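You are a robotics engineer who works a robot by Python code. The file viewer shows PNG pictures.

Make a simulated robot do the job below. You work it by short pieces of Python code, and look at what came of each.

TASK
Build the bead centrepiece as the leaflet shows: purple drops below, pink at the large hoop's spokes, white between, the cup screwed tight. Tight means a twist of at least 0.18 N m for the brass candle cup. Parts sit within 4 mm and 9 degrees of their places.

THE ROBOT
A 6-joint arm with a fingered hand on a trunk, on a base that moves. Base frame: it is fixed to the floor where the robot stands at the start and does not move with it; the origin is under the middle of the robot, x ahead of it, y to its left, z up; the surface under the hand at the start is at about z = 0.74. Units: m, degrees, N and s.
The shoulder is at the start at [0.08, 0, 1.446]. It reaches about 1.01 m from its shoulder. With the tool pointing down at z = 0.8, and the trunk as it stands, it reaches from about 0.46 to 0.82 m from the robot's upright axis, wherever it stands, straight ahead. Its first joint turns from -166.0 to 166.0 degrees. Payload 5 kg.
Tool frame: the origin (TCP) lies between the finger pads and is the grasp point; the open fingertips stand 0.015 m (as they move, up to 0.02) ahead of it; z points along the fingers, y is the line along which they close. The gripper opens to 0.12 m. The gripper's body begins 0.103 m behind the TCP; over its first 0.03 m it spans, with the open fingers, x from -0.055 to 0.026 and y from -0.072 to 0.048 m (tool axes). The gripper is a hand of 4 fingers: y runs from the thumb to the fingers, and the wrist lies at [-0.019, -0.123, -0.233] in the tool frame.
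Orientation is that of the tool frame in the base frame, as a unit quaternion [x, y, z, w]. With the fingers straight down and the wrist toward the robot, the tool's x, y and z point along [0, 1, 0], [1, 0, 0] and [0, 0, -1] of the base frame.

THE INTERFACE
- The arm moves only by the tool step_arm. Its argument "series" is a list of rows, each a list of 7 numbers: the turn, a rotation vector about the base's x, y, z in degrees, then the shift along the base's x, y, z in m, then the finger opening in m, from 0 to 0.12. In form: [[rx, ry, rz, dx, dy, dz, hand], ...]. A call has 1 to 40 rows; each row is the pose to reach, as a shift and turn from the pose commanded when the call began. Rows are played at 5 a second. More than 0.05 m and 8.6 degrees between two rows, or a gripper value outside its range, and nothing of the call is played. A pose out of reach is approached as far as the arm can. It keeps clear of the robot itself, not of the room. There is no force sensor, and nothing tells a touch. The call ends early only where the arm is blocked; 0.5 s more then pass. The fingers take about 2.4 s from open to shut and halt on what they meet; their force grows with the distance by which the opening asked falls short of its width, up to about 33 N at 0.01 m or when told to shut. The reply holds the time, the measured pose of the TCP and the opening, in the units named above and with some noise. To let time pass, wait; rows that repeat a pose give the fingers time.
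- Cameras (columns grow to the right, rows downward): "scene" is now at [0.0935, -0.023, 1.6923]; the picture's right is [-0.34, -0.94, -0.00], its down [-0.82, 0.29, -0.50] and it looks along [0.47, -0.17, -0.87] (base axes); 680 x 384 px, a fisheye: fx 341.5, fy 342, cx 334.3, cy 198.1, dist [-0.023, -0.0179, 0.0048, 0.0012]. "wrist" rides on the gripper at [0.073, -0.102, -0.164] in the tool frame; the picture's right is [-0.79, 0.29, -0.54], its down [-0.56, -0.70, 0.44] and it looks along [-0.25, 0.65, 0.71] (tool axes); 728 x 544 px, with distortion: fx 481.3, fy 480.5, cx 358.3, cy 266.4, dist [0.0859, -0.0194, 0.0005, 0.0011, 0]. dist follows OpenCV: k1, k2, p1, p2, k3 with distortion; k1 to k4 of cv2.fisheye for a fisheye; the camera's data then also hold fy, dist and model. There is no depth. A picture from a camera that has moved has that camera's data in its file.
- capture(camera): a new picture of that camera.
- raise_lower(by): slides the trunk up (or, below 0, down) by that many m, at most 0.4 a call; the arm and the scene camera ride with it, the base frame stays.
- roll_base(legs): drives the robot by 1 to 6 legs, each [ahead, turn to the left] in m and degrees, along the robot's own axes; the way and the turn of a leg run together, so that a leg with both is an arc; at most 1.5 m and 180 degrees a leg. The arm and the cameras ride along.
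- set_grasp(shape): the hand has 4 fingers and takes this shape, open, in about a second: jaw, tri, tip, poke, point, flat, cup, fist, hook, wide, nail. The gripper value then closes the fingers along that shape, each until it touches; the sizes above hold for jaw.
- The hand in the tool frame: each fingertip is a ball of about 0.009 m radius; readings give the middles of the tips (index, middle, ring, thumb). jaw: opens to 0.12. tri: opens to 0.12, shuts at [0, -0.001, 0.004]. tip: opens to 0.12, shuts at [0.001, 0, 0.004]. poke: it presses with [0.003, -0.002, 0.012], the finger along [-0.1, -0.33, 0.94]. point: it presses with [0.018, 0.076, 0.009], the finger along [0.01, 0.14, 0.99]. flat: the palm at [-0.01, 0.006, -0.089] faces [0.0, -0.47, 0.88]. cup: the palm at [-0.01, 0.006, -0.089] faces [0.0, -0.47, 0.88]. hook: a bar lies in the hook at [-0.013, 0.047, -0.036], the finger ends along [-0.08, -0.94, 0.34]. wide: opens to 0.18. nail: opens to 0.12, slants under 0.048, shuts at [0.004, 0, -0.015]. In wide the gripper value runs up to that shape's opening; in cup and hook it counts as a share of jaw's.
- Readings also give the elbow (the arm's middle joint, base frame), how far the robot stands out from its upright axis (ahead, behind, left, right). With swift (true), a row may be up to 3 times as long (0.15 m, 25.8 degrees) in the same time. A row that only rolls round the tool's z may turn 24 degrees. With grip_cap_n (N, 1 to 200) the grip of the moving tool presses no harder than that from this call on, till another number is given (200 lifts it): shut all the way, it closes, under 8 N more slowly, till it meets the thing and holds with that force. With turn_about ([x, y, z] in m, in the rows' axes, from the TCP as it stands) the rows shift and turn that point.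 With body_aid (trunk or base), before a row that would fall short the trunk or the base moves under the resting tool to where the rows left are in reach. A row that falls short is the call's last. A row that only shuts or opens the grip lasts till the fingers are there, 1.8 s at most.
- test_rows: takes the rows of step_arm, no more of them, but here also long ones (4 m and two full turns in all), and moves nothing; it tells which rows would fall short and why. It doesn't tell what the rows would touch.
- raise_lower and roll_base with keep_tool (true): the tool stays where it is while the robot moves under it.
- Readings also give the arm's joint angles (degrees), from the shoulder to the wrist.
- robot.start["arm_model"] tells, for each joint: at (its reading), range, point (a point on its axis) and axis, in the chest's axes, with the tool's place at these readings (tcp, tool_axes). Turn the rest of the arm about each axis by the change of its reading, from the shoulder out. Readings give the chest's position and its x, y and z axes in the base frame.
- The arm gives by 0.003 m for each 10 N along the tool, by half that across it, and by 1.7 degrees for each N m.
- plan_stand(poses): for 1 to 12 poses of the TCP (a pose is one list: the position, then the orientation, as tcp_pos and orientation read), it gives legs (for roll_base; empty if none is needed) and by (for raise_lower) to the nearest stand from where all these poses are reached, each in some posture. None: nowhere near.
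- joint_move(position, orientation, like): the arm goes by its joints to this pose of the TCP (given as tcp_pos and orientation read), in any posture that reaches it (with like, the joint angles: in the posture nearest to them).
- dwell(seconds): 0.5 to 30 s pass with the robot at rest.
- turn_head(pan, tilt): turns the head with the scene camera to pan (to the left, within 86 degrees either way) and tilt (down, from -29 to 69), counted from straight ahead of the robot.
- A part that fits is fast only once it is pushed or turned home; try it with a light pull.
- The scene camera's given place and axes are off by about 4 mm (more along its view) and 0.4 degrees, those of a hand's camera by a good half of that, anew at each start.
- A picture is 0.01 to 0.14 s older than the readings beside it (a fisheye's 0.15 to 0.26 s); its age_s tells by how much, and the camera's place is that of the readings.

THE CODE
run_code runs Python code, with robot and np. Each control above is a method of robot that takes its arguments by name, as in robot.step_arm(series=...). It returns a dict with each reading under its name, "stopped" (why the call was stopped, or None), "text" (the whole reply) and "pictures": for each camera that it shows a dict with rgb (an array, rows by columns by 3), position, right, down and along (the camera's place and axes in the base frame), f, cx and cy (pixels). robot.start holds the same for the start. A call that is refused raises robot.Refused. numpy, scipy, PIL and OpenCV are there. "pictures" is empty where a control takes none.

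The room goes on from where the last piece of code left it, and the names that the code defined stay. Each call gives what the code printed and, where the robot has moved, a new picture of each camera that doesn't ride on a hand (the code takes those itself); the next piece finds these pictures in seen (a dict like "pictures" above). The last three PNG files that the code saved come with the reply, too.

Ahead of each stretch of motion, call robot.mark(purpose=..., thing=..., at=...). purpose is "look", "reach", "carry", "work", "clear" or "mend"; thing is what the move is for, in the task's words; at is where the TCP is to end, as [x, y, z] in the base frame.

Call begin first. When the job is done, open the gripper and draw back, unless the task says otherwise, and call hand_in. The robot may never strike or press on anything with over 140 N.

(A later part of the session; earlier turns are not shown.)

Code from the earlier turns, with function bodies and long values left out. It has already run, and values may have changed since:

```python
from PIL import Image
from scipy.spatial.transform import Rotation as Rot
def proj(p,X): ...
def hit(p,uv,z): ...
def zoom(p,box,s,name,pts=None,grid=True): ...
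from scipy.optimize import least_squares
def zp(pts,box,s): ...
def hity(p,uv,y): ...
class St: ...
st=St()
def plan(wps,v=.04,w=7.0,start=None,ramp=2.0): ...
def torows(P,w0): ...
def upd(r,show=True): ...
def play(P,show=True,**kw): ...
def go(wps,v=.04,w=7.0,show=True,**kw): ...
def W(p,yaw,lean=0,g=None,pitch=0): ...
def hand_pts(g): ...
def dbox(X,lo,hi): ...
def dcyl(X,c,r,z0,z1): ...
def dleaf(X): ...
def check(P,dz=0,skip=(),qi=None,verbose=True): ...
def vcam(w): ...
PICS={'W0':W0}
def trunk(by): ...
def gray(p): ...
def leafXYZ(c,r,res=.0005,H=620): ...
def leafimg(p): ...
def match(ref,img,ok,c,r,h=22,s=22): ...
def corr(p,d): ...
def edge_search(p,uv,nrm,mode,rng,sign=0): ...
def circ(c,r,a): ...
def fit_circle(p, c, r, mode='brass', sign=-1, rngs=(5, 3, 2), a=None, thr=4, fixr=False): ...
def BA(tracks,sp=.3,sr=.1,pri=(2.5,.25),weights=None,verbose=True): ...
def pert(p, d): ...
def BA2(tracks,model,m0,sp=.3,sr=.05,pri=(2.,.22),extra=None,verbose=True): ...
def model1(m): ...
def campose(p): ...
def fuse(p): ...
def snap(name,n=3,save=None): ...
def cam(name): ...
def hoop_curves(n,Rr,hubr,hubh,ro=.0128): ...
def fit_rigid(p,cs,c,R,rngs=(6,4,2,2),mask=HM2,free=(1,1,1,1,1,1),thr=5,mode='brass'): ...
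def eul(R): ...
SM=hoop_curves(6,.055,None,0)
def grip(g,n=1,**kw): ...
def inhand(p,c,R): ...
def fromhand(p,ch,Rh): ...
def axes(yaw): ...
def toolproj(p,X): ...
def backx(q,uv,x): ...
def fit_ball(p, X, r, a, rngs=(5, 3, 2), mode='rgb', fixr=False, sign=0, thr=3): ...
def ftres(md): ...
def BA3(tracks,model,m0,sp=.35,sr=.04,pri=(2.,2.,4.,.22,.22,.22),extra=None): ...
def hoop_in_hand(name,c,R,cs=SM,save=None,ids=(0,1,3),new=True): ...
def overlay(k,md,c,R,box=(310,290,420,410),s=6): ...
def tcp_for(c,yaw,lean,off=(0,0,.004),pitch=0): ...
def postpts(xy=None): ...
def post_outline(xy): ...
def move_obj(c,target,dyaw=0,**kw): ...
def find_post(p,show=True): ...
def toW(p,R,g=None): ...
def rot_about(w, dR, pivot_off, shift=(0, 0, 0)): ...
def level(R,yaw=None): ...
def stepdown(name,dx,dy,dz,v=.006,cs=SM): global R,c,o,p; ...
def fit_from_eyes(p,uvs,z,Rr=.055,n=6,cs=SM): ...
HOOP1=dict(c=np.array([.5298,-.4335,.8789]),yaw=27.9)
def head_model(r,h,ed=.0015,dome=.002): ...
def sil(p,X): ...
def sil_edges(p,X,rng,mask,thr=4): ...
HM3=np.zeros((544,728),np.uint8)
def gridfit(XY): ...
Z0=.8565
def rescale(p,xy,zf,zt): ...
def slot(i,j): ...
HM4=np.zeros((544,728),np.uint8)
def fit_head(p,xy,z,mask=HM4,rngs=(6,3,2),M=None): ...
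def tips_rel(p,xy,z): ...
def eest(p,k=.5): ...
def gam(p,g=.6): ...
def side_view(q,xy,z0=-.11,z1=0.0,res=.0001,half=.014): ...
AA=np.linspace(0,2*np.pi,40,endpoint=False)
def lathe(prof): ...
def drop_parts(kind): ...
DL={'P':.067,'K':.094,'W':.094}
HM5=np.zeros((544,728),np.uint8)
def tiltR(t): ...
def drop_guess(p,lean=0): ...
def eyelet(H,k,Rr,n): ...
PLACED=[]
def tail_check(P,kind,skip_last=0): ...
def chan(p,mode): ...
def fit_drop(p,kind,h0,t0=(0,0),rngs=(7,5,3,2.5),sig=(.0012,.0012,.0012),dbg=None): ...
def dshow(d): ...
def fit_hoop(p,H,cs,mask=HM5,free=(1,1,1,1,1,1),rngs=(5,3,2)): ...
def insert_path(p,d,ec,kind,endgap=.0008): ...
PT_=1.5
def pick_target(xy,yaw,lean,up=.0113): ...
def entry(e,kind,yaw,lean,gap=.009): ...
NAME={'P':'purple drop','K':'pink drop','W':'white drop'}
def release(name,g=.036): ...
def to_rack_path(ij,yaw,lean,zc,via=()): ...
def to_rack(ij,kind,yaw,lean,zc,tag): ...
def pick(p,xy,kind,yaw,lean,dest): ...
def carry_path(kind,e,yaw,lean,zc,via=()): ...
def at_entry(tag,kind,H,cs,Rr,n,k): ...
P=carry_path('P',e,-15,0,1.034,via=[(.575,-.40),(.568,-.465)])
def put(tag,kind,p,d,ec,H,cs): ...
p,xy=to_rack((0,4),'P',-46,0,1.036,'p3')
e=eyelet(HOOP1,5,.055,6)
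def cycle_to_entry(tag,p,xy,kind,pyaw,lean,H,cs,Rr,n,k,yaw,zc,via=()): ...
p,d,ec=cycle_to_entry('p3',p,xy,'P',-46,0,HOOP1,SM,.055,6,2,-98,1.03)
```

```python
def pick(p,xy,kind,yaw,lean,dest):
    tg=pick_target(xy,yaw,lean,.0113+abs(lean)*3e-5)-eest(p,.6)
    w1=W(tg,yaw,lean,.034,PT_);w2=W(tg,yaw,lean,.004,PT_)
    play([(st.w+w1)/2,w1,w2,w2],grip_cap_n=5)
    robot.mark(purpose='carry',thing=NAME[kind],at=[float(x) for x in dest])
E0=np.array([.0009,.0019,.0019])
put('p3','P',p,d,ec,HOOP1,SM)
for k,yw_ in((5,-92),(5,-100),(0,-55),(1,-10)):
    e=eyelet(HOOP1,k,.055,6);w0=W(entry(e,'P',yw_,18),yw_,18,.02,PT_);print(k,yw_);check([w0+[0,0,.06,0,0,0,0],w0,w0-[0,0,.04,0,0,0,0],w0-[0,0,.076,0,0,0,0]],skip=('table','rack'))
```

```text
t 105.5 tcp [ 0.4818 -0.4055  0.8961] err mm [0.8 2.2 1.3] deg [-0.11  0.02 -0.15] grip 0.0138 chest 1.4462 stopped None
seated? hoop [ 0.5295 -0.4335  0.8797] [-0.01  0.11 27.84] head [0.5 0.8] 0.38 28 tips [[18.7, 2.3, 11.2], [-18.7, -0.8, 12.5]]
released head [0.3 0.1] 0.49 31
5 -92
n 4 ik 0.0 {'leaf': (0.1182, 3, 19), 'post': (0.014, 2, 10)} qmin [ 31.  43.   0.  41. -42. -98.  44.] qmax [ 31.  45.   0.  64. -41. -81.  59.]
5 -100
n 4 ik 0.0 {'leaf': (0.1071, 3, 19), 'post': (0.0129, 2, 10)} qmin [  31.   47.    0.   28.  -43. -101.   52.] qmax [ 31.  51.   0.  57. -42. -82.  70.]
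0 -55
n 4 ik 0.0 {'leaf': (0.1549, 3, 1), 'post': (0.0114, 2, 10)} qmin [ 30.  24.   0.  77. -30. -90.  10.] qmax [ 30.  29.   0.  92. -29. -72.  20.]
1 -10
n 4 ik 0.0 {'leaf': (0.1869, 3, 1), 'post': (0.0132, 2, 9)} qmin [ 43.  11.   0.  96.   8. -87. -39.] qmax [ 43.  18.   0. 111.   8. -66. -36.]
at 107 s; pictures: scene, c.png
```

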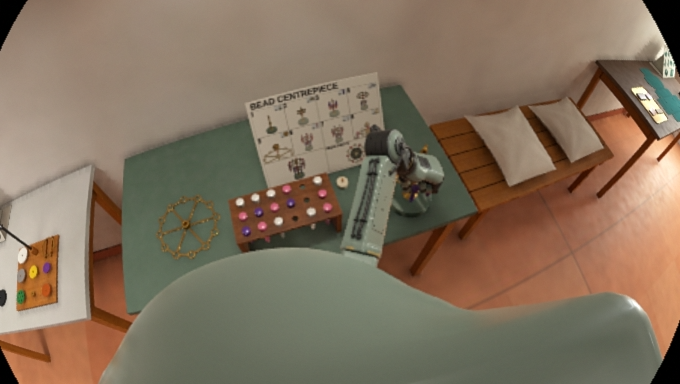

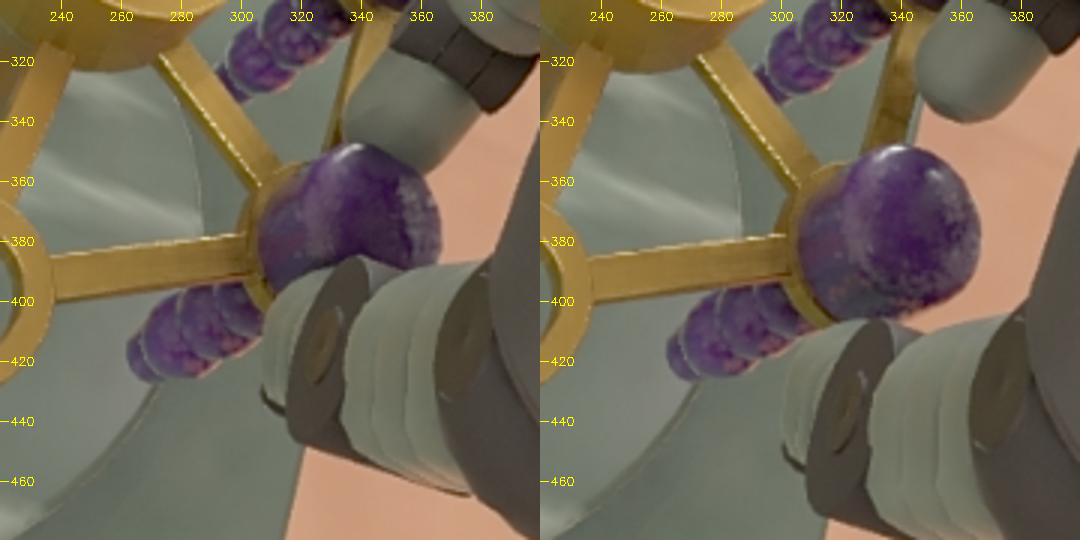

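```python
HOOP1['c']=np.array([.5296,-.4334,.8791]);HOOP1['yaw']=27.83
def fit_hoop(p,H,cs,mask=HM5,free=None,rngs=(5,3,2)):
    R0=Rot.from_euler('z',H['yaw'],degrees=True).as_matrix()
    c,R,res,n,E=fit_rigid(p,cs,H['c'],R0,rngs=rngs,mask=mask,free=(1,1,0,0,0,0))
    if n>130: c,R,res,n,E=fit_rigid(p,cs,c,R0,rngs=(3,2),mask=mask)
    return c,R,res,n,E
p,xy=to_rack((1,3),'P',-46,18,1.036,'p4');Image.fromarray(p['rgb']).save('c.png')
p,d,ec=cycle_to_entry('p4',p,xy,'P',-46,18,HOOP1,SM,.055,6,0,-58,1.03)
```

```text
n 17 ik 0.0 {'leaf': (0.1486, 16, 1), 'post': (0.0221, 0, 15)} qmin [  -8.    9.    0.   92.  -40. -110.   30.] qmax [ 35.  22.   0. 115. -34. -88.  58.]
t 111.1 tcp [ 0.5674 -0.0666  0.8764] err mm [0.9 0.1 1.9] deg [ 0.15  0.02 -0.26] grip 0.0386 chest 1.4462 stopped None
head off grid [-0.7 -1.5] 0.25 32 tips [[29.5, -1.6, 15.4], [-26.8, -1.1, 15.9]]
n 15 ik 0.0 {'leaf': (0.1551, 0, 1), 'post': (0.0167, 14, 10)} qmin [  -8.    9.    0.   86.  -41. -105.   14.] qmax [ 30.  28.   0. 111. -31. -83.  41.]
tail {'rack': (0.0224, 0), 'leaf': (0.1759, 11), 'post': (0.0287, 11)}
n 4 ik 0.0 {'post': (0.0116, 1, 10)} qmin [ 30.  25.   0.  76. -32. -82.  18.] qmax [ 30.  26.   0.  85. -31. -73.  24.]
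t 113.2 tcp [ 0.5679 -0.0661  0.8738] err mm [2.3 1.4 3.3] deg [ 0.15  0.02 -0.26] grip 0.0245 chest 1.4462 stopped None
t 116.7 tcp [ 0.5775 -0.4107  0.9717] err mm [-0.3 -1.2  2.4] deg [-0.03 -0.11 -0.01] grip 0.0198 chest 1.446 stopped None
head [ 0.5783 -0.4088  0.9538] tilt [-1.7  0.8] tip-head [-0.9 -1.9] res 0.43 good 0.74 n 73 [ 0.7  1.2 -1.1]
hoop [ 0.5299 -0.4334  0.8791] [ 0.    0.   27.83] 0.23 99 tip-eye [-1.2 -3.   7.7] head-eye [-0.3 -1.  74.7] [[0.001, 0.0169, 0.0041], [0.0009, -0.0194, 0.0044]]
at 117 s; pictures: scene, c.png, a.png, b.png
```

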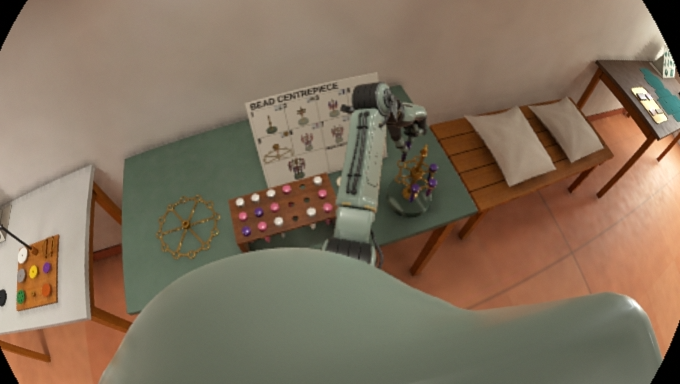

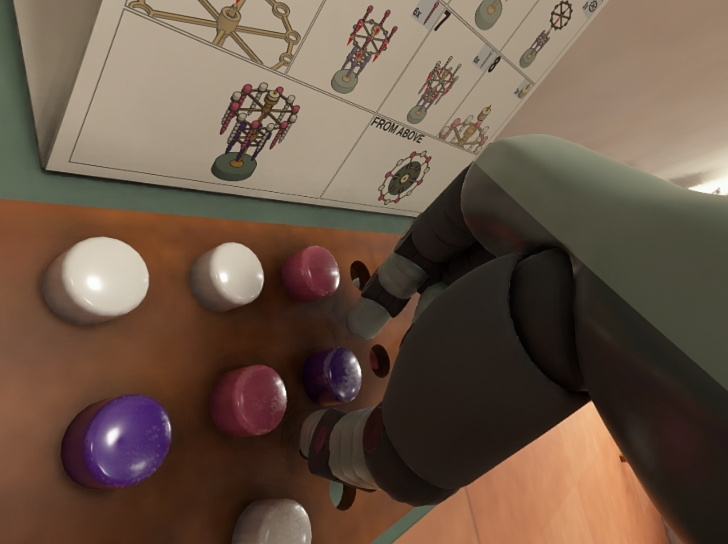

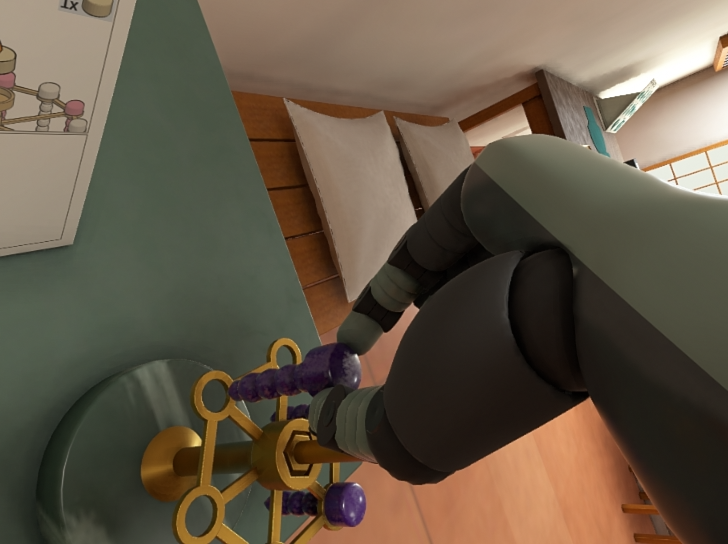

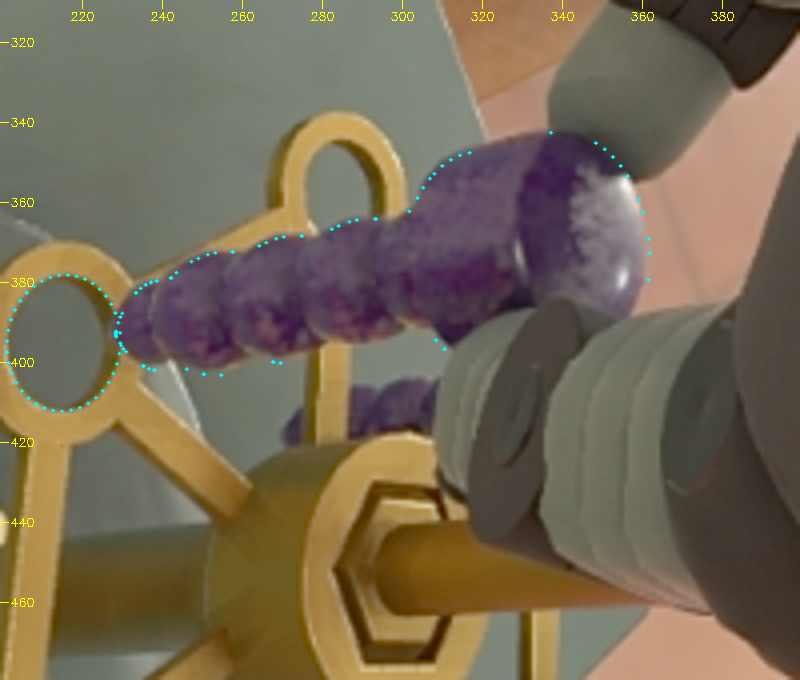

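```python
E0=np.array([.0009,.0002,.0022])
put('p4','P',p,d,ec,HOOP1,SM)
p,xy=to_rack((1,1),'P',-46,18,1.036,'p5')
p,d,ec=cycle_to_entry('p5',p,xy,'P',-46,18,HOOP1,SM,.055,6,5,-94,1.034,via=[(.585,-.38)])
```

```text
t 118.4 tcp [ 0.5783 -0.4053  0.8964] err mm [0.5 3.4 1. ] deg [-0.21  0.07 -0.12] grip 0.0205 chest 1.446 stopped None
seated? hoop [ 0.5293 -0.4339  0.8791] [ 0.    0.   27.83] head [0.2 2.4] 0.31 20 tips [[15.0, 0.1, 13.9], [-20.9, -1.4, 14.4]]
released head [-0.4  2.5] 0.58 35
n 18 ik 0.0 {'leaf': (0.1469, 17, 1), 'post': (0.012, 1, 10)} qmin [ -20.   12.    0.   78.  -43. -105.   13.] qmax [ 30.  28.   0. 110. -31. -75.  51.]
t 124.7 tcp [0.5699 0.029  0.8761] err mm [1.  1.9 1.9] deg [0.14 0.18 0.13] grip 0.0376 chest 1.4456 stopped None
head off grid [ 0.2 -1.2] 0.22 39 tips [[27.9, -0.3, 15.3], [-29.9, -1.1, 15.1]]
n 19 ik 0.569 {'leaf': (0.1524, 0, 1), 'post': (0.0174, 18, 10)} qmin [ -19.   12.    0.   55.  -48. -115.   36.] qmax [ 31.  44.   0. 106. -42. -93.  52.]
tail {'rack': (0.022, 0), 'leaf': (0.179, 15), 'post': (0.0291, 15)}
n 4 ik 0.0 {'post': (0.0123, 1, 10)} qmin [ 31.  44.   0.  39. -42. -91.  53.] qmax [ 31.  45.   0.  53. -42. -82.  62.]
would fall short: row 7, 8 (row 7: joint 5 at its end (1 is at the shoulder); short by 0.028 m and 4.0 degrees; another posture of the arm reaches the last pose; with body_aid the robot looks for a place from which the rows are in reach)
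fingertips at the last pose, as now bent (base frame): [[0.574, -0.49, 0.966], [0.584, -0.457, 1.027], [0.566, -0.451, 1.043], [0.577, -0.433, 0.966]]
Traceback (most recent call last):
  File "code70", line 5, in <module>
    p,d,ec=cycle_to_entry('p5',p,xy,'P',-46,18,HOOP1,SM,.055,6,5,-94,1.034,via=[(.585,-.38)])
           ~~~~~~~~~~~~~~^^^^^^^^^^^^^^^^^^^^^^^^^^^^^^^^^^^^^^^^^^^^^^^^^^^^^^^^^^^^^^^^^^^^
  File "code67", line 9, in cycle_to_entry
    if 'every row is in reach' not in t: print(t);raise RuntimeError('reach')
                                                  ^^^^^^^^^^^^^^^^^^^^^^^^^^^
RuntimeError: reach
at 125 s; pictures: scene, c.png
```

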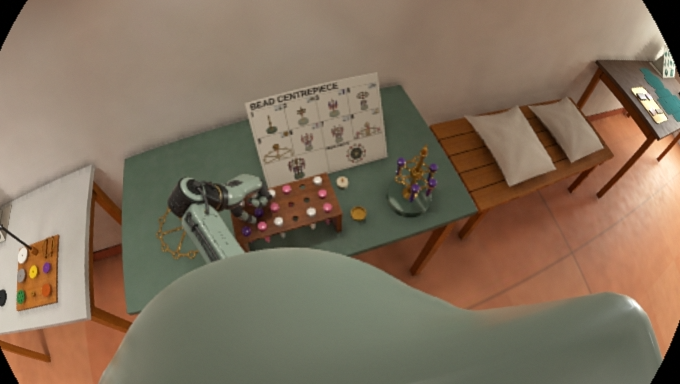

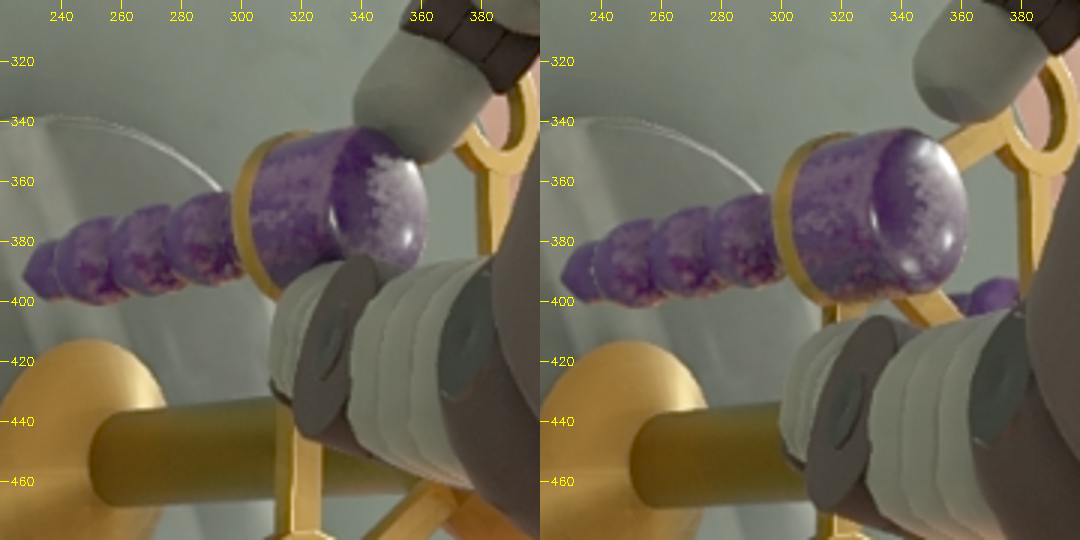

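```python
E0=np.array([.0009,.0017,.0019])
def carry_path(kind,e,yaw,lean,zc,via=()):
    w0=st.w.copy();en=entry(e,kind,yaw,lean);zo=w0[2]+DL[kind]+.006
    pts=[np.array(v) for v in via]+[en[:2]];u=pts[0]-w0[:2];u/=np.linalg.norm(u)
    Lt=np.linalg.norm(en[:2]-w0[:2])
    def mix(xy):
        f=np.clip(1-np.linalg.norm(en[:2]-xy)/Lt,0,1)**1.3;return (w0[3]+(yaw-w0[3])*f,w0[4]+(lean-w0[4])*f)
    def WW(xy,z): return W((*xy,z),*mix(np.array(xy)),None,PT_)
    wps=[WW(w0[:2],w0[2]+.03),WW(w0[:2],zo),WW(w0[:2]+u*.02,min(zo+.04,zc-.01)),WW(w0[:2]+u*.15,zc-.012)]
    for v in via: wps.append(WW(v,zc))
    pv=wps[-1][:2];u2=en[:2]-pv;u2/=np.linalg.norm(u2)
    if not len(via) and np.linalg.norm(en[:2]-pv)>.15: wps.append(WW(en[:2]-u2*.09,zc))
    wps+=[WW(en[:2]-u2*.01,max(zc-.006,en[2]+.012))]
    if zc-en[2]>.04: wps.append(W(en+[0,0,.025],yaw,lean,None,PT_))
    wps.append(W(en,yaw,lean,None,PT_))
    return plan(wps,v=.04)
xy=slot(1,1)+[.0001,-.0006]
p,d,ec=cycle_to_entry('p5',p,xy,'P',-46,18,HOOP1,SM,.055,6,5,-94,1.034,via=[(.585,-.38)])
```

```text
n 19 ik 0.0 {'leaf': (0.1525, 0, 1), 'post': (0.0184, 18, 10)} qmin [ -19.   12.    0.   55.  -45. -111.   29.] qmax [ 31.  45.   0. 108. -42. -92.  52.]
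tail {'rack': (0.0217, 0), 'leaf': (0.1794, 15), 'post': (0.0299, 15)}
n 4 ik 0.0 {'post': (0.0133, 1, 10)} qmin [ 31.  44.   0.  39. -42. -91.  53.] qmax [ 31.  46.   0.  53. -42. -82.  62.]
t 126.3 tcp [0.5692 0.0262 0.8746] err mm [-0.1  0.8  4.1] deg [0.25 0.22 0.11] grip 0.0263 chest 1.4456 stopped None
t 130.7 tcp [ 0.5757 -0.4631  0.9703] err mm [-0.   1.5  1. ] deg [-0.01  0.14  0.28] grip 0.0194 chest 1.4456 stopped None
head [ 0.576  -0.4622  0.9541] tilt [-0.2  1.3] tip-head [-1.5 -0.2] res 0.23 good 0.81 n 67 [ 0.7  1.  -0.9]
hoop [ 0.5299 -0.433   0.8791] [ 0.    0.   27.83] 0.22 45 tip-eye [-1.9 -0.2  8. ] head-eye [-0.4  0.1 75. ] [[0.002, 0.0179, 0.0049], [-0.0014, -0.0197, 0.0029]]
at 131 s; pictures: scene, a.png, b.png
```

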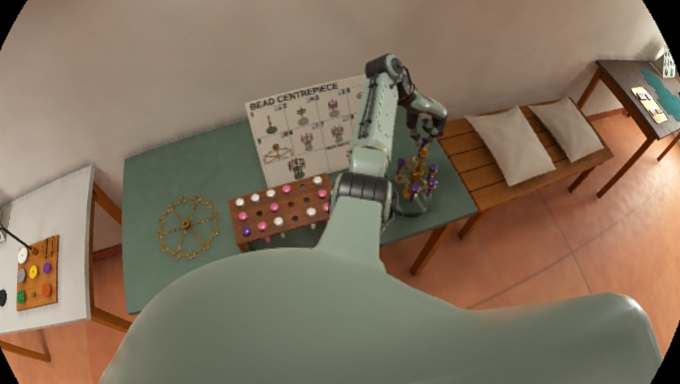

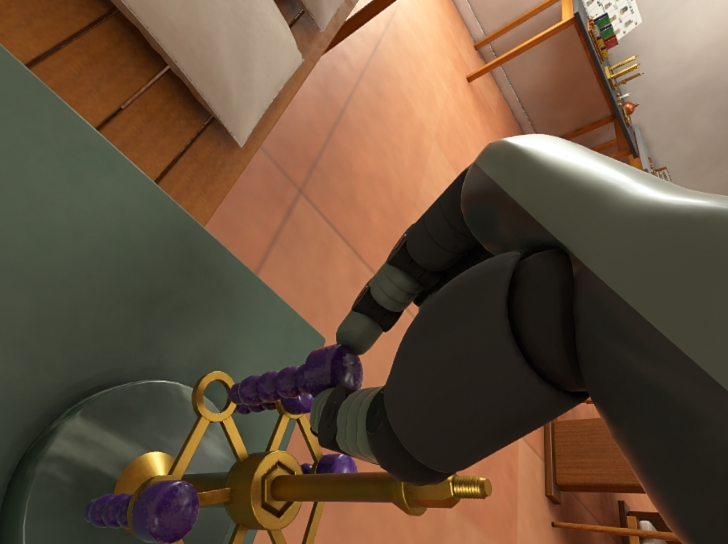

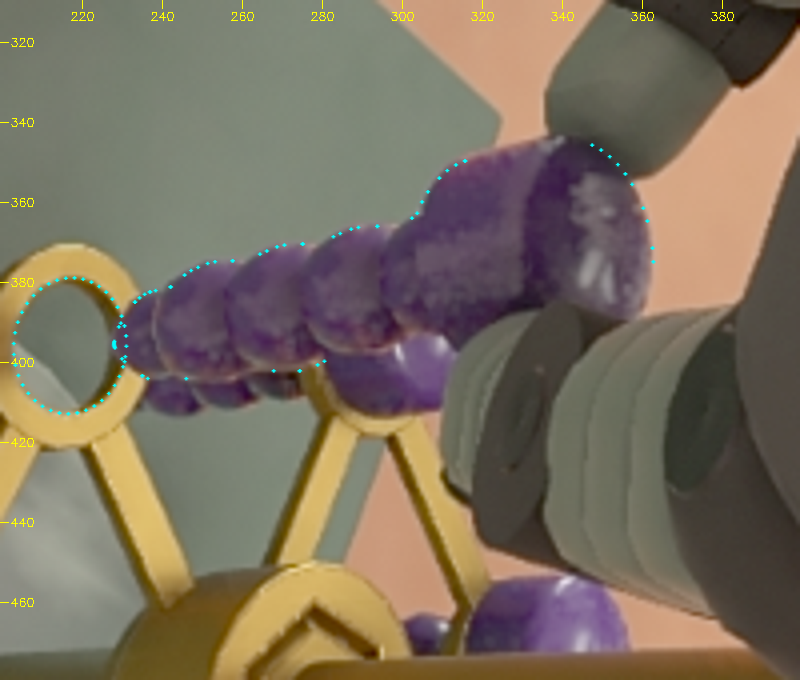

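```python
def reach_ok(P):
    t=robot.test_rows(series=torows(P[:40],st.w))['text']
    if 'every row is in reach' not in t: print(t);raise RuntimeError('reach')
def to_rack_path(ij,yaw,lean,zc):
    w0=st.w.copy();tg=pick_target(slot(*ij),yaw,lean)-E0;g=.038
    d=tg[:2]-w0[:2];Lt=np.linalg.norm(d);u=d/Lt
    def WW(s,z):
        f=1-(1-min(s/Lt,1))**1.6;return W((*(w0[:2]+u*s),z),w0[3]+(yaw-w0[3])*f,w0[4]+(lean-w0[4])*f,g,PT_)
    wps=[WW(0,max(zc-.045,w0[2]+.022)),WW(.012,zc-.004),WW(.13,zc),WW(Lt-.035,tg[2]+.065),W(tg+[0,0,.028],yaw,lean,g,PT_),W(tg+[0,0,.0045],yaw,lean,g,PT_)]
    return plan(wps)
def to_rack(ij,kind,yaw,lean,zc,tag):
    P=to_rack_path(ij,yaw,lean,zc);check(P,skip=('rack','table'));reach_ok(P)
    robot.mark(purpose='reach',thing=NAME[kind],at=[float(x) for x in pick_target(slot(*ij),yaw,lean)])
    play(P);p=snap(tag+'_pre')
    xy,res,n=fit_head(p,slot(*ij),Z0);print('head off grid',((xy-slot(*ij))*1e3).round(1),round(res,2),n,'tips',tips_rel(p,slot(*ij),Z0).round(1).tolist())
    if n<25 or res>.6 or np.linalg.norm(xy-slot(*ij))>.003: xy=slot(*ij)
    return p,(xy+slot(*ij))/2
put('p5','P',p,d,ec,HOOP1,SM)
p,xy=to_rack((2,0),'P',-38,18,1.036,'p6')
p,d,ec=cycle_to_entry('p6',p,xy,'P',-38,18,HOOP1,SM,.055,6,1,-12,1.02)
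```

```text
t 132.5 tcp [ 0.5776 -0.4638  0.8969] err mm [1.9 1.2 1.6] deg [-0.01  0.14  0.28] grip 0.0204 chest 1.4456 stopped None
seated? hoop [ 0.5294 -0.4332  0.8791] [ 0.    0.   27.83] head [1.2 0.3] 0.42 21 tips [[19.9, 1.1, 13.7], [-16.8, -0.2, 15.5]]
released head [ 1.1 -0.6] 0.39 30
n 21 ik 0.0 {'leaf': (0.1214, 0, 19), 'post': (0.0136, 1, 10)} qmin [ -27.    6.    0.   42.  -43. -107.   24.] qmax [ 31.  45.   0. 115. -41. -84.  60.]
t 138.8 tcp [0.5265 0.0744 0.8749] err mm [2.5 1.5 0.4] deg [-0.04  0.13  0.05] grip 0.0384 chest 1.4456 stopped None
head off grid [ 1.3 -0. ] 0.26 37 tips [[30.1, 0.5, 14.3], [-27.0, -0.3, 14.7]]
n 17 ik 0.0 {'leaf': (0.2003, 0, 1), 'post': (0.014, 16, 9)} qmin [ -27.    6.    0.  100.  -45. -111.  -35.] qmax [ 42.  16.   0. 125.   6. -78.  49.]
tail {'rack': (0.0261, 0), 'leaf': (0.2158, 13), 'post': (0.0288, 13)}
n 4 ik 0.0 {'post': (0.0115, 1, 9)} qmin [ 42.  11.   0.  96.   6. -76. -37.] qmax [ 42.  14.   0. 104.   6. -66. -36.]
t 140.6 tcp [0.5242 0.0757 0.8744] err mm [0.5 2.5 3. ] deg [ 0.18 -0.01  0.15] grip 0.0246 chest 1.4456 stopped None
t 144.9 tcp [ 0.5319 -0.3783  0.9692] err mm [ 0.8  1.4 -0.1] deg [-0.11 -0.14  0.03] grip 0.0208 chest 1.4456 stopped None
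head [ 0.5307 -0.379   0.9528] tilt [-1.   0.2] tip-head [-0.3 -1.2] res 0.65 good 0.72 n 90 [-1.1 -0.3 -0.3]
hoop [ 0.5296 -0.4335  0.8791] [ 0.    0.   27.83] 0.28 60 tip-eye [-1.3 -1.7  6.7] head-eye [-1.1 -0.5 73.7] [[0.0014, 0.0174, 0.0049], [-0.001, -0.0196, 0.0022]]
at 145 s; pictures: scene, c.png, a.png, b.png
```

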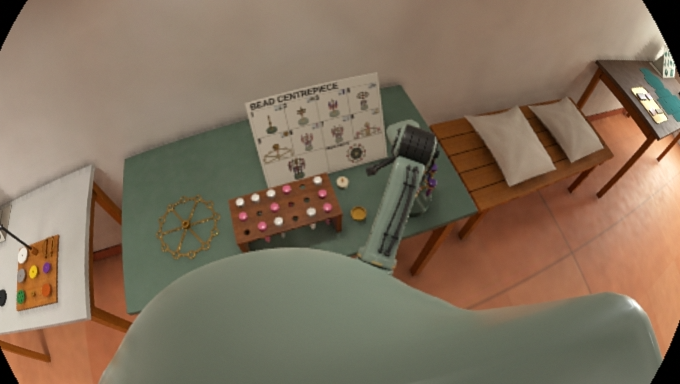

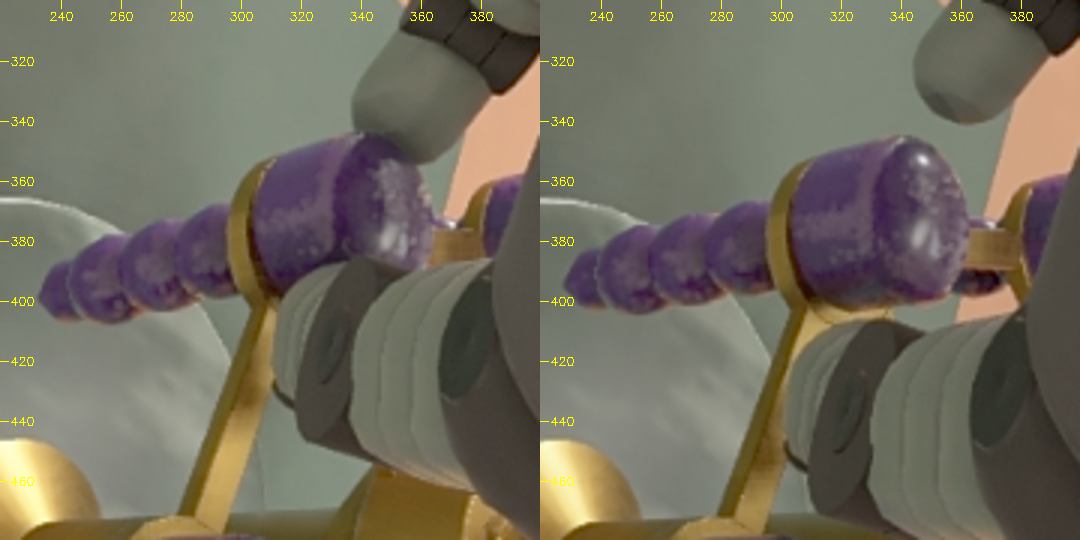

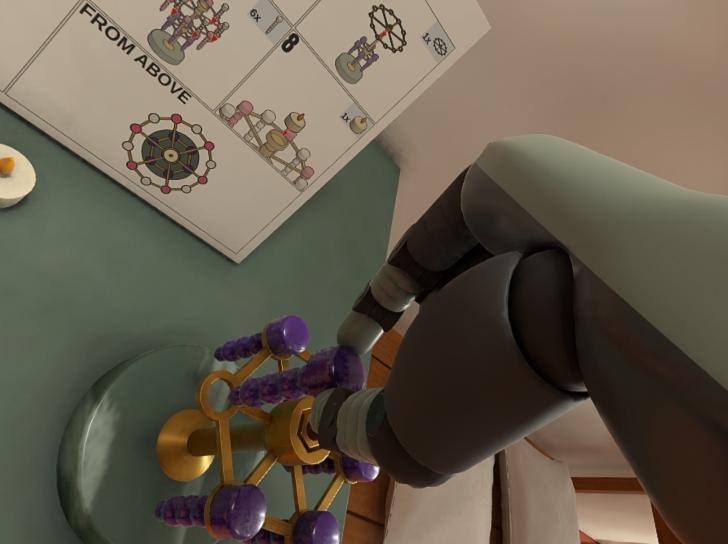

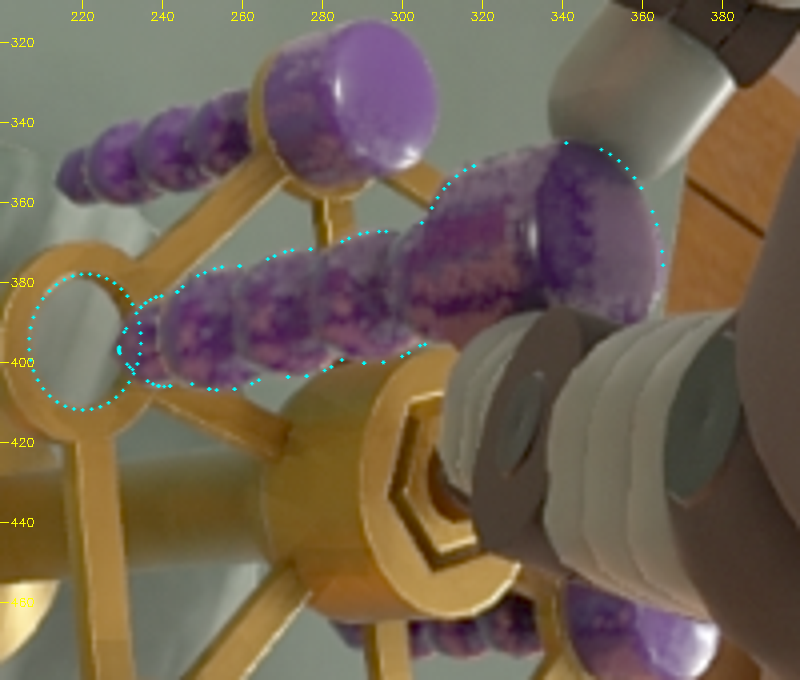

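```python
put('p6','P',p,d,ec,HOOP1,SM)
LG0=np.array([.6715,.2815,.7443]);pt=2.5
w0=st.w.copy()
P=plan([W((w0[0],w0[1],.99),w0[3],18,.04,PT_),W((w0[0]+.002,w0[1]+.02,1.025),-11,17,.05,PT_),W((.56,-.15,1.02),-7,9,.07,2),W((.635,.17,.93),-2,1,.1,pt),W((.655,.262,.85),0,0,.12,pt)])
check(P);reach_ok(P)
robot.mark(purpose='reach',thing='large hoop',at=[.6715,.2815,.76])
play(P,grip_cap_n=200)
r=robot.set_grasp(shape='tri');st.w[6]=.12;upd(r)
p=snap('e1',save='a.png')
LGc=hoop_curves(12,.1055,None,0)
zoom(p,(150,280,450,544),4,'b.png')
```

```text
t 146.6 tcp [ 0.5338 -0.3783  0.8972] err mm [1.6 1.1 1.6] deg [-0.11 -0.14  0.03] grip 0.0217 chest 1.4456 stopped None
seated? hoop [ 0.5304 -0.4315  0.8791] [ 0.    0.   27.83] head [0.6 2.3] 0.29 19 tips [[19.1, 0.1, 13.1], [-18.1, -1.4, 14.7]]
released head [0.1 1.5] 0.58 29
n 23 ik 0.0 {'table': (0.094, 22, 4), 'rack': (0.0627, 17, 4), 'leaf': (0.1607, 15, 0), 'post': (0.0116, 1, 9)} qmin [-29.   7.   0.  80. -20. -93. -36.] qmax [ 42.  18.   0. 125.   6. -63.  32.]
t 153.4 tcp [0.6561 0.2642 0.8496] err mm [ 1.1  2.2 -0.4] deg [-0.08  0.15 -0.  ] grip 0.1105 chest 1.4456 stopped None
t 154.4 tcp [0.6563 0.2639 0.8496] err mm [ 1.3  1.9 -0.4] deg [0.   0.23 0.  ] grip 0.1171 chest 1.4456 stopped None
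at 154 s; pictures: scene, c.png, a.png, b.png
```

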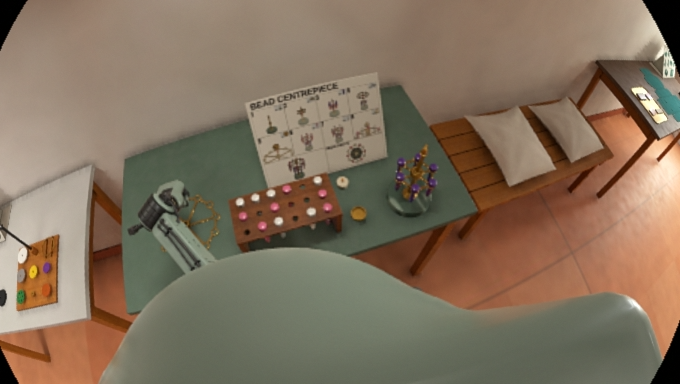

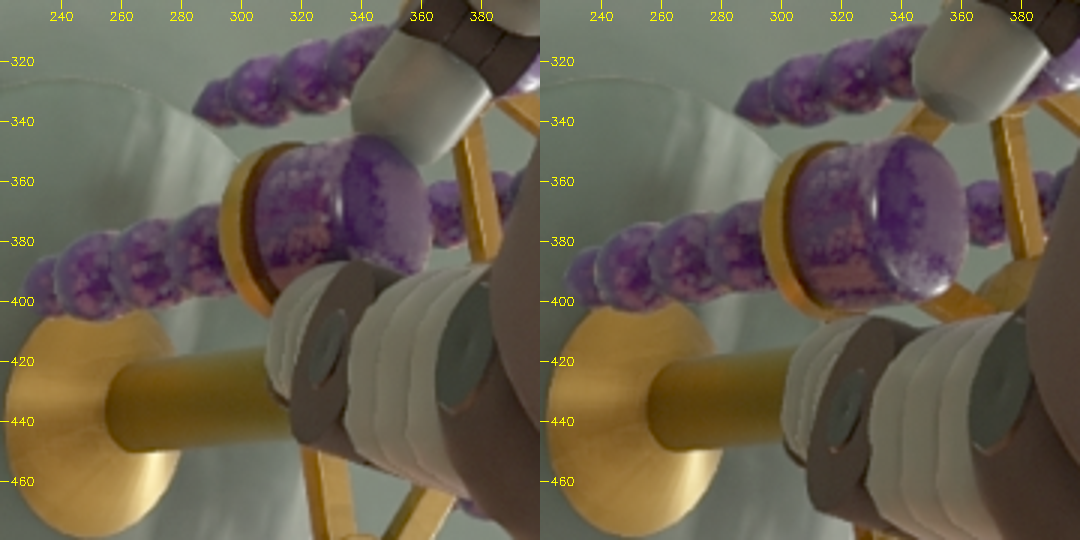

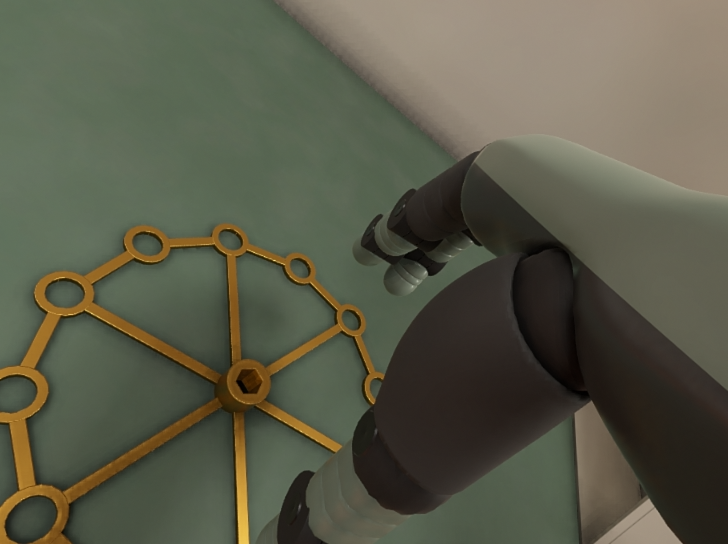

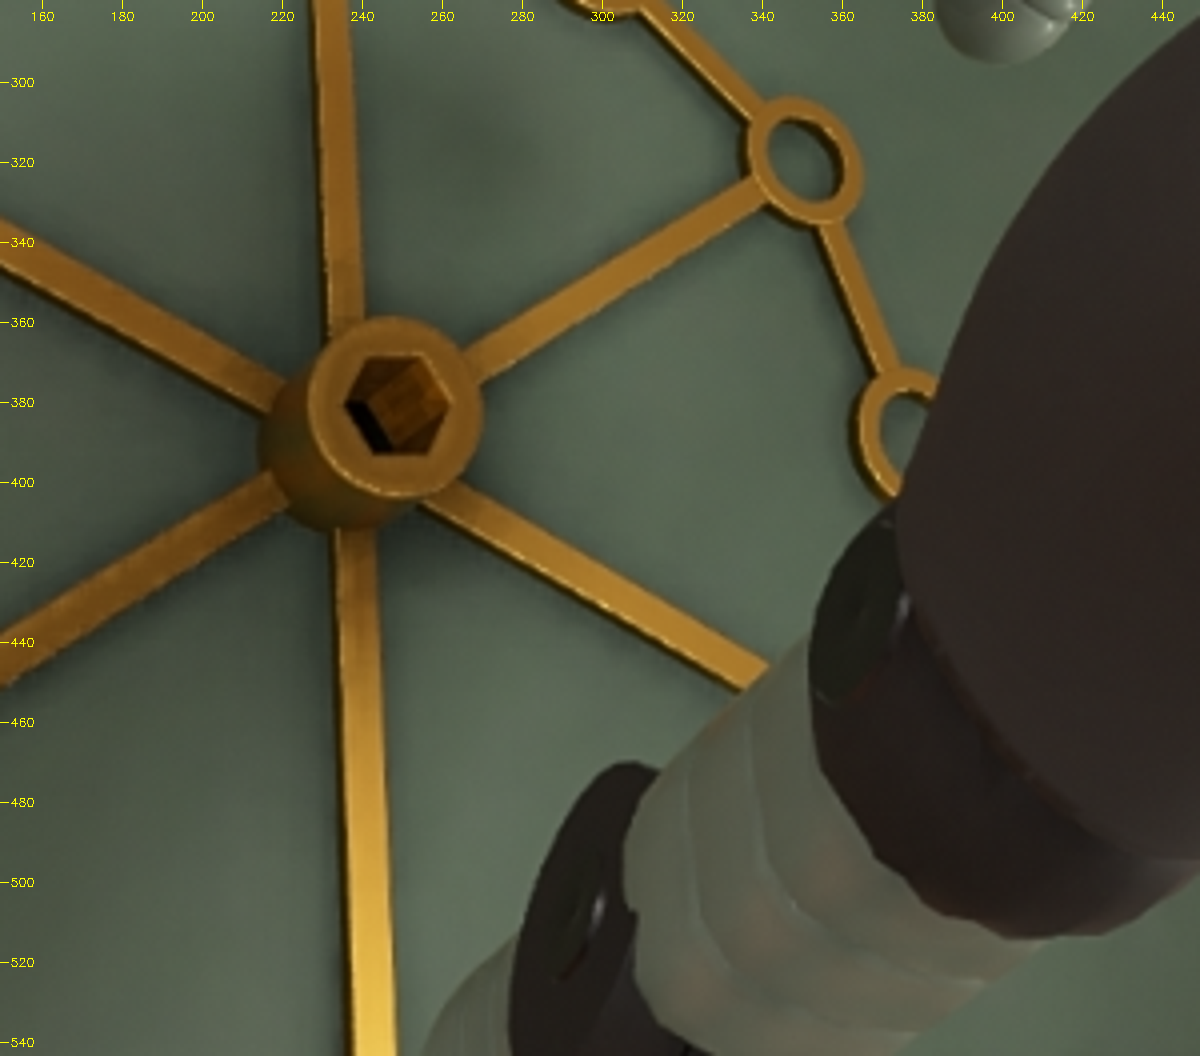

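```python
cs_=[fit_circle(p,hit(p,uv,.7443)[0],.0128)[0] for uv in[(147,244),(230,238),(300,268),(350,320),(64,292)]];cs_=np.array(cs_)
s=least_squares(lambda x:np.linalg.norm(cs_[:,:2]-x[:2],axis=1)-x[2],[.67,.28,.105]);print(s.x,np.linalg.norm(np.diff(cs_[:4],axis=0),axis=1),np.degrees(np.arctan2(*(cs_[:,:2]-s.x[:2]).T[::-1])))
for RR in(.105,.1055,.106):
    c,R,res,n,E=fit_rigid(p,hoop_curves(12,RR,None,0),[*s.x[:2],.7443],Rot.from_euler('z',30,degrees=True).as_matrix(),mask=HM3);print(RR,c,eul(R),res,n)
LG=hoop_curves(12,.105,None,0)
c,R,res,n,E=fit_rigid(p,LG,[*s.x[:2],.7443],Rot.from_euler('z',30,degrees=True).as_matrix(),mask=HM3)
hx=zp([(344,402),(370,355),(423,356),(453,407),(430,456),(376,454)],(150,280),4)
for dz in(.014,.016,.018):
    H=hit(p,hx,c[2]+dz)[:,:2];print(dz,(H.mean(0)-c[:2])*1000,np.linalg.norm(H-H.mean(0),axis=1),np.degrees(np.arctan2(*(H-H.mean(0)).T[::-1]))%60)
print(fit_circle(p,c+[0,0,.016],.0125,a=np.radians(np.linspace(-150,30,40)))[:4])
```

```text
[0.6726 0.2809 0.1045] [0.054  0.054  0.0541] [ 59.8524  29.8857  -0.0873 -30.1108  89.8139]
0.105 [0.6733 0.2805 0.7432] [ 0.2  -0.03 29.96] 0.24295540772744903 239
0.1055 [0.6739 0.2802 0.7419] [ 0.3  -0.07 29.98] 0.2532311294474591 239
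0.106 [0.6745 0.2799 0.7407] [ 0.4  -0.1  30.01] 0.2649809117272601 241
0.014 [ 1.4089 -0.733 ] [0.0082 0.0083 0.0082 0.0081 0.0084 0.008 ] [57.5368 59.5294  0.9276 57.606  59.0004  0.7995]
0.016 [ 0.4079 -0.2791] [0.0082 0.0082 0.0081 0.0081 0.0084 0.008 ] [57.5368 59.5294  0.9276 57.606  59.0004  0.7995]
0.018 [-0.5931  0.1748] [0.0081 0.0081 0.0081 0.008  0.0083 0.0079] [57.5368 59.5294  0.9276 57.606  59.0004  0.7995]
(array([0.6734, 0.2805, 0.7592]), np.float64(0.013035865361497662), np.float64(0.026107729088993212), 36)
at 154 s; pictures: none, as the robot has not moved
```

```python
LG=hoop_curves(12,.1045,None,0)
c,R,res,n,E=fit_rigid(p,LG,[*s.x[:2],.7443],Rot.from_euler('z',30,degrees=True).as_matrix(),mask=HM3);print(c,eul(R))
def hoop_in_hand(name,c,R,cs=SM,save=None,ids=(0,1,3),new=True,mask=HM3):
    p=snap(name,save=save) if new else cam(name);c,R,res,n,E=fit_rigid(p,cs,c,R,rngs=(8,6,4,2,2),mask=mask)
    Y=Rot.from_euler('z',st.w[3],degrees=True).as_matrix();tips=p['ftp']+p['ft'][list(ids)]@p['fR'].T
    print(name,c,eul(R),round(res,2),n,'tips rel (along, across, up) mm',((tips-c)@Y*1000).round(1).tolist())
    return p,c,R
tg=tcp_for([c[0],c[1],.7443+.0112],0,0,(0,.001,.004),pt)-E0;print(tg)
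go([W(tg+[-.002,-.003,.045],0,0,.06,pt),W(tg+[0,0,.007],0,0,.038,pt)],v=.02)
p,c,R=hoop_in_hand('e2',c,R,LG,save='a.png')
```

```text
[0.6726 0.2808 0.7445] [ 0.15  0.03 29.95]
[0.6705 0.2791 0.7576]
t 156.7 tcp [0.6704 0.2807 0.7649] err mm [-0.1  1.6  0.3] deg [0.08 0.15 0.  ] grip 0.0367 chest 1.4456 stopped None
e2 [0.6716 0.2804 0.7445] [ 0.18  0.15 29.91] 0.24 207 tips rel (along, across, up) mm [[25.1, 12.1, 17.2], [26.2, -10.6, 16.9], [-25.3, 2.4, 16.2]]
at 157 s; pictures: scene, a.png
```

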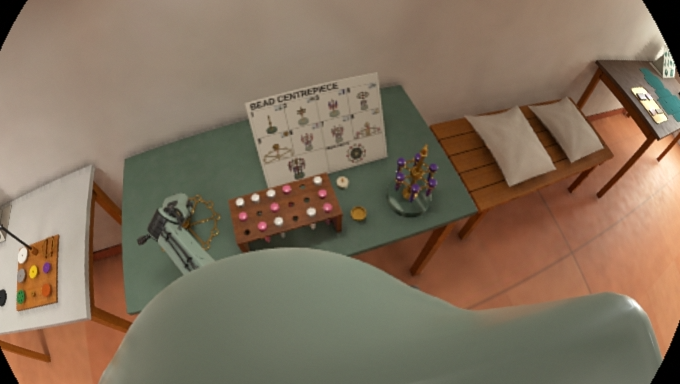

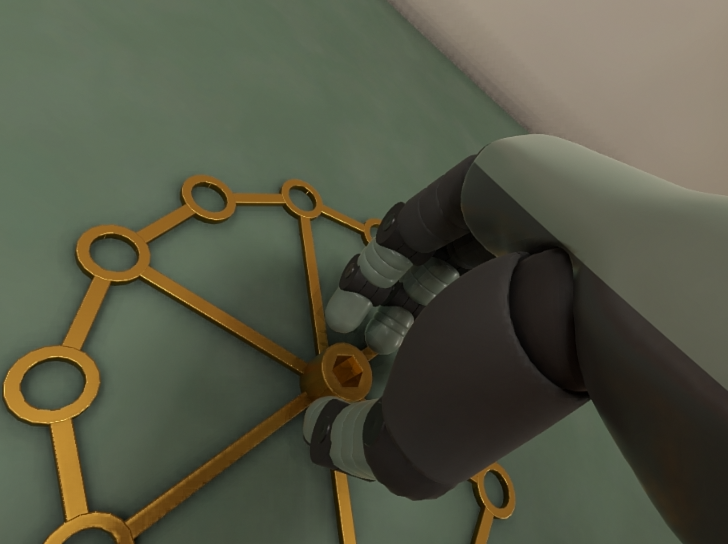

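```python
go([W(st.w[:3]+[-.0024,-.0012,-.0062],0,0,.034,pt)],v=.008)
p,c,R=hoop_in_hand('e3',c,R,LG)
grip(.004,2,grip_cap_n=15)
p,c,R=hoop_in_hand('e4',c,R,LG,save='a.png')
```

```text
t 157.7 tcp [0.669  0.2807 0.7617] err mm [0.9 2.8 3.3] deg [0.08 0.15 0.16] grip 0.0332 chest 1.4456 stopped None
e3 [0.6723 0.281  0.7459] [ 0.15  0.12 29.95] 0.24 215 tips rel (along, across, up) mm [[23.0, 11.0, 11.0], [23.5, -11.1, 11.8], [-29.7, -0.7, 10.8]]
t 159.4 tcp [0.6696 0.2795 0.7612] err mm [1.5 1.6 2.8] deg [0.   0.07 0.  ] grip 0.0154 chest 1.4457 stopped None
e4 [0.6727 0.2801 0.745 ] [ 0.17  0.19 29.94] 0.24 213 tips rel (along, across, up) mm [[12.4, 9.9, 13.3], [12.7, -12.6, 12.8], [-17.1, -1.5, 13.7]]
at 159 s; pictures: scene, a.png
```

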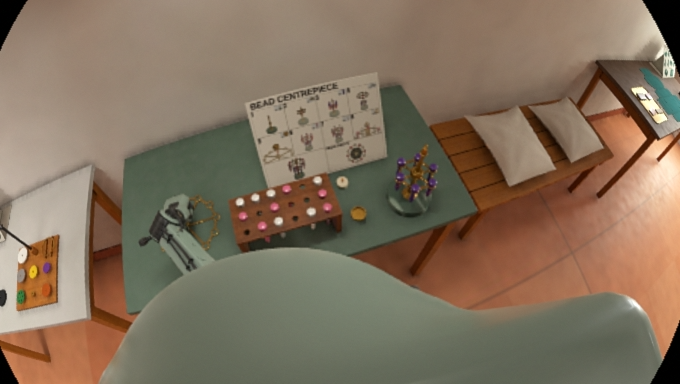

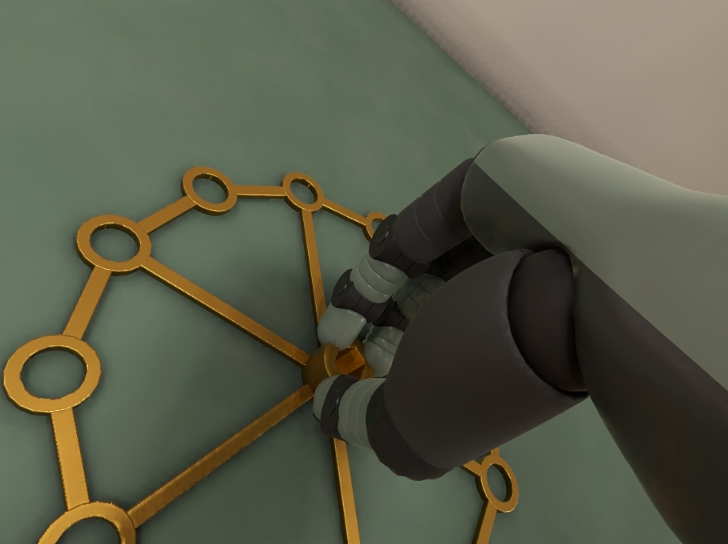

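```python
print(st.rd['fingertips'])
Image.fromarray(np.hstack([zoom(gam(PICS[k]),(285,290,410,430),5.6,None,pts=toolproj(cam(k),PICS[k]['ft'][[0,1,3]])) for k in('e3','e4')])).save('b.png')
```

```text
[[0.0109, 0.0148, 0.004], [-0.0116, 0.0151, 0.0045], [-0.0332, -0.0068, -0.0752], [-0.0005, -0.0146, 0.0023]]
at 159 s; pictures: b.png
```

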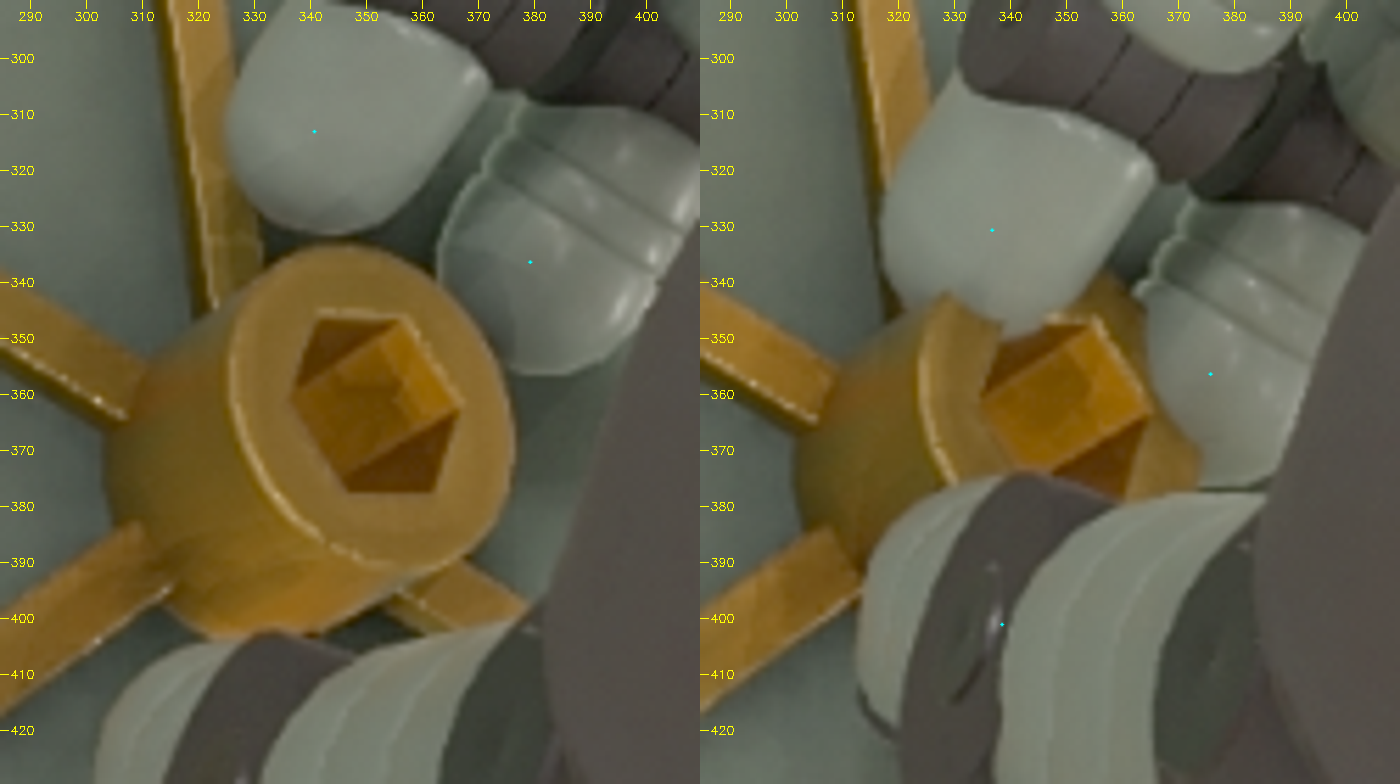

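```python
robot.mark(purpose='carry',thing='large hoop',at=[.529,-.434,1.0])
ch,Rh=inhand(p,c,R);print(ch)
go([W(st.w[:3]+[0,0,.012],0,0,None,pt)],v=.008)
p,c,R=hoop_in_hand('e5',st.p+st.R@ch,st.R@Rh,LG,save='a.png');print(inhand(p,c,R)[0],st.rd['fingertips'])
```

```text
[0.001  0.0019 0.0168]
t 160.7 tcp [0.6703 0.2785 0.7717] err mm [2.2 0.6 1.3] deg [0.   0.23 0.  ] grip 0.0157 chest 1.4456 stopped None
e5 [0.672  0.2814 0.7557] [ 4.88  1.38 27.69] 0.25 214 tips rel (along, across, up) mm [[13.3, 8.2, 13.4], [13.7, -14.0, 13.6], [-16.1, -2.8, 14.6]]
[0.0027 0.001  0.0169] [[0.0109, 0.0148, 0.004], [-0.0113, 0.0152, 0.0038], [-0.0331, -0.0046, -0.0776], [-0.0001, -0.0145, 0.0017]]
at 161 s; pictures: scene, a.png
```

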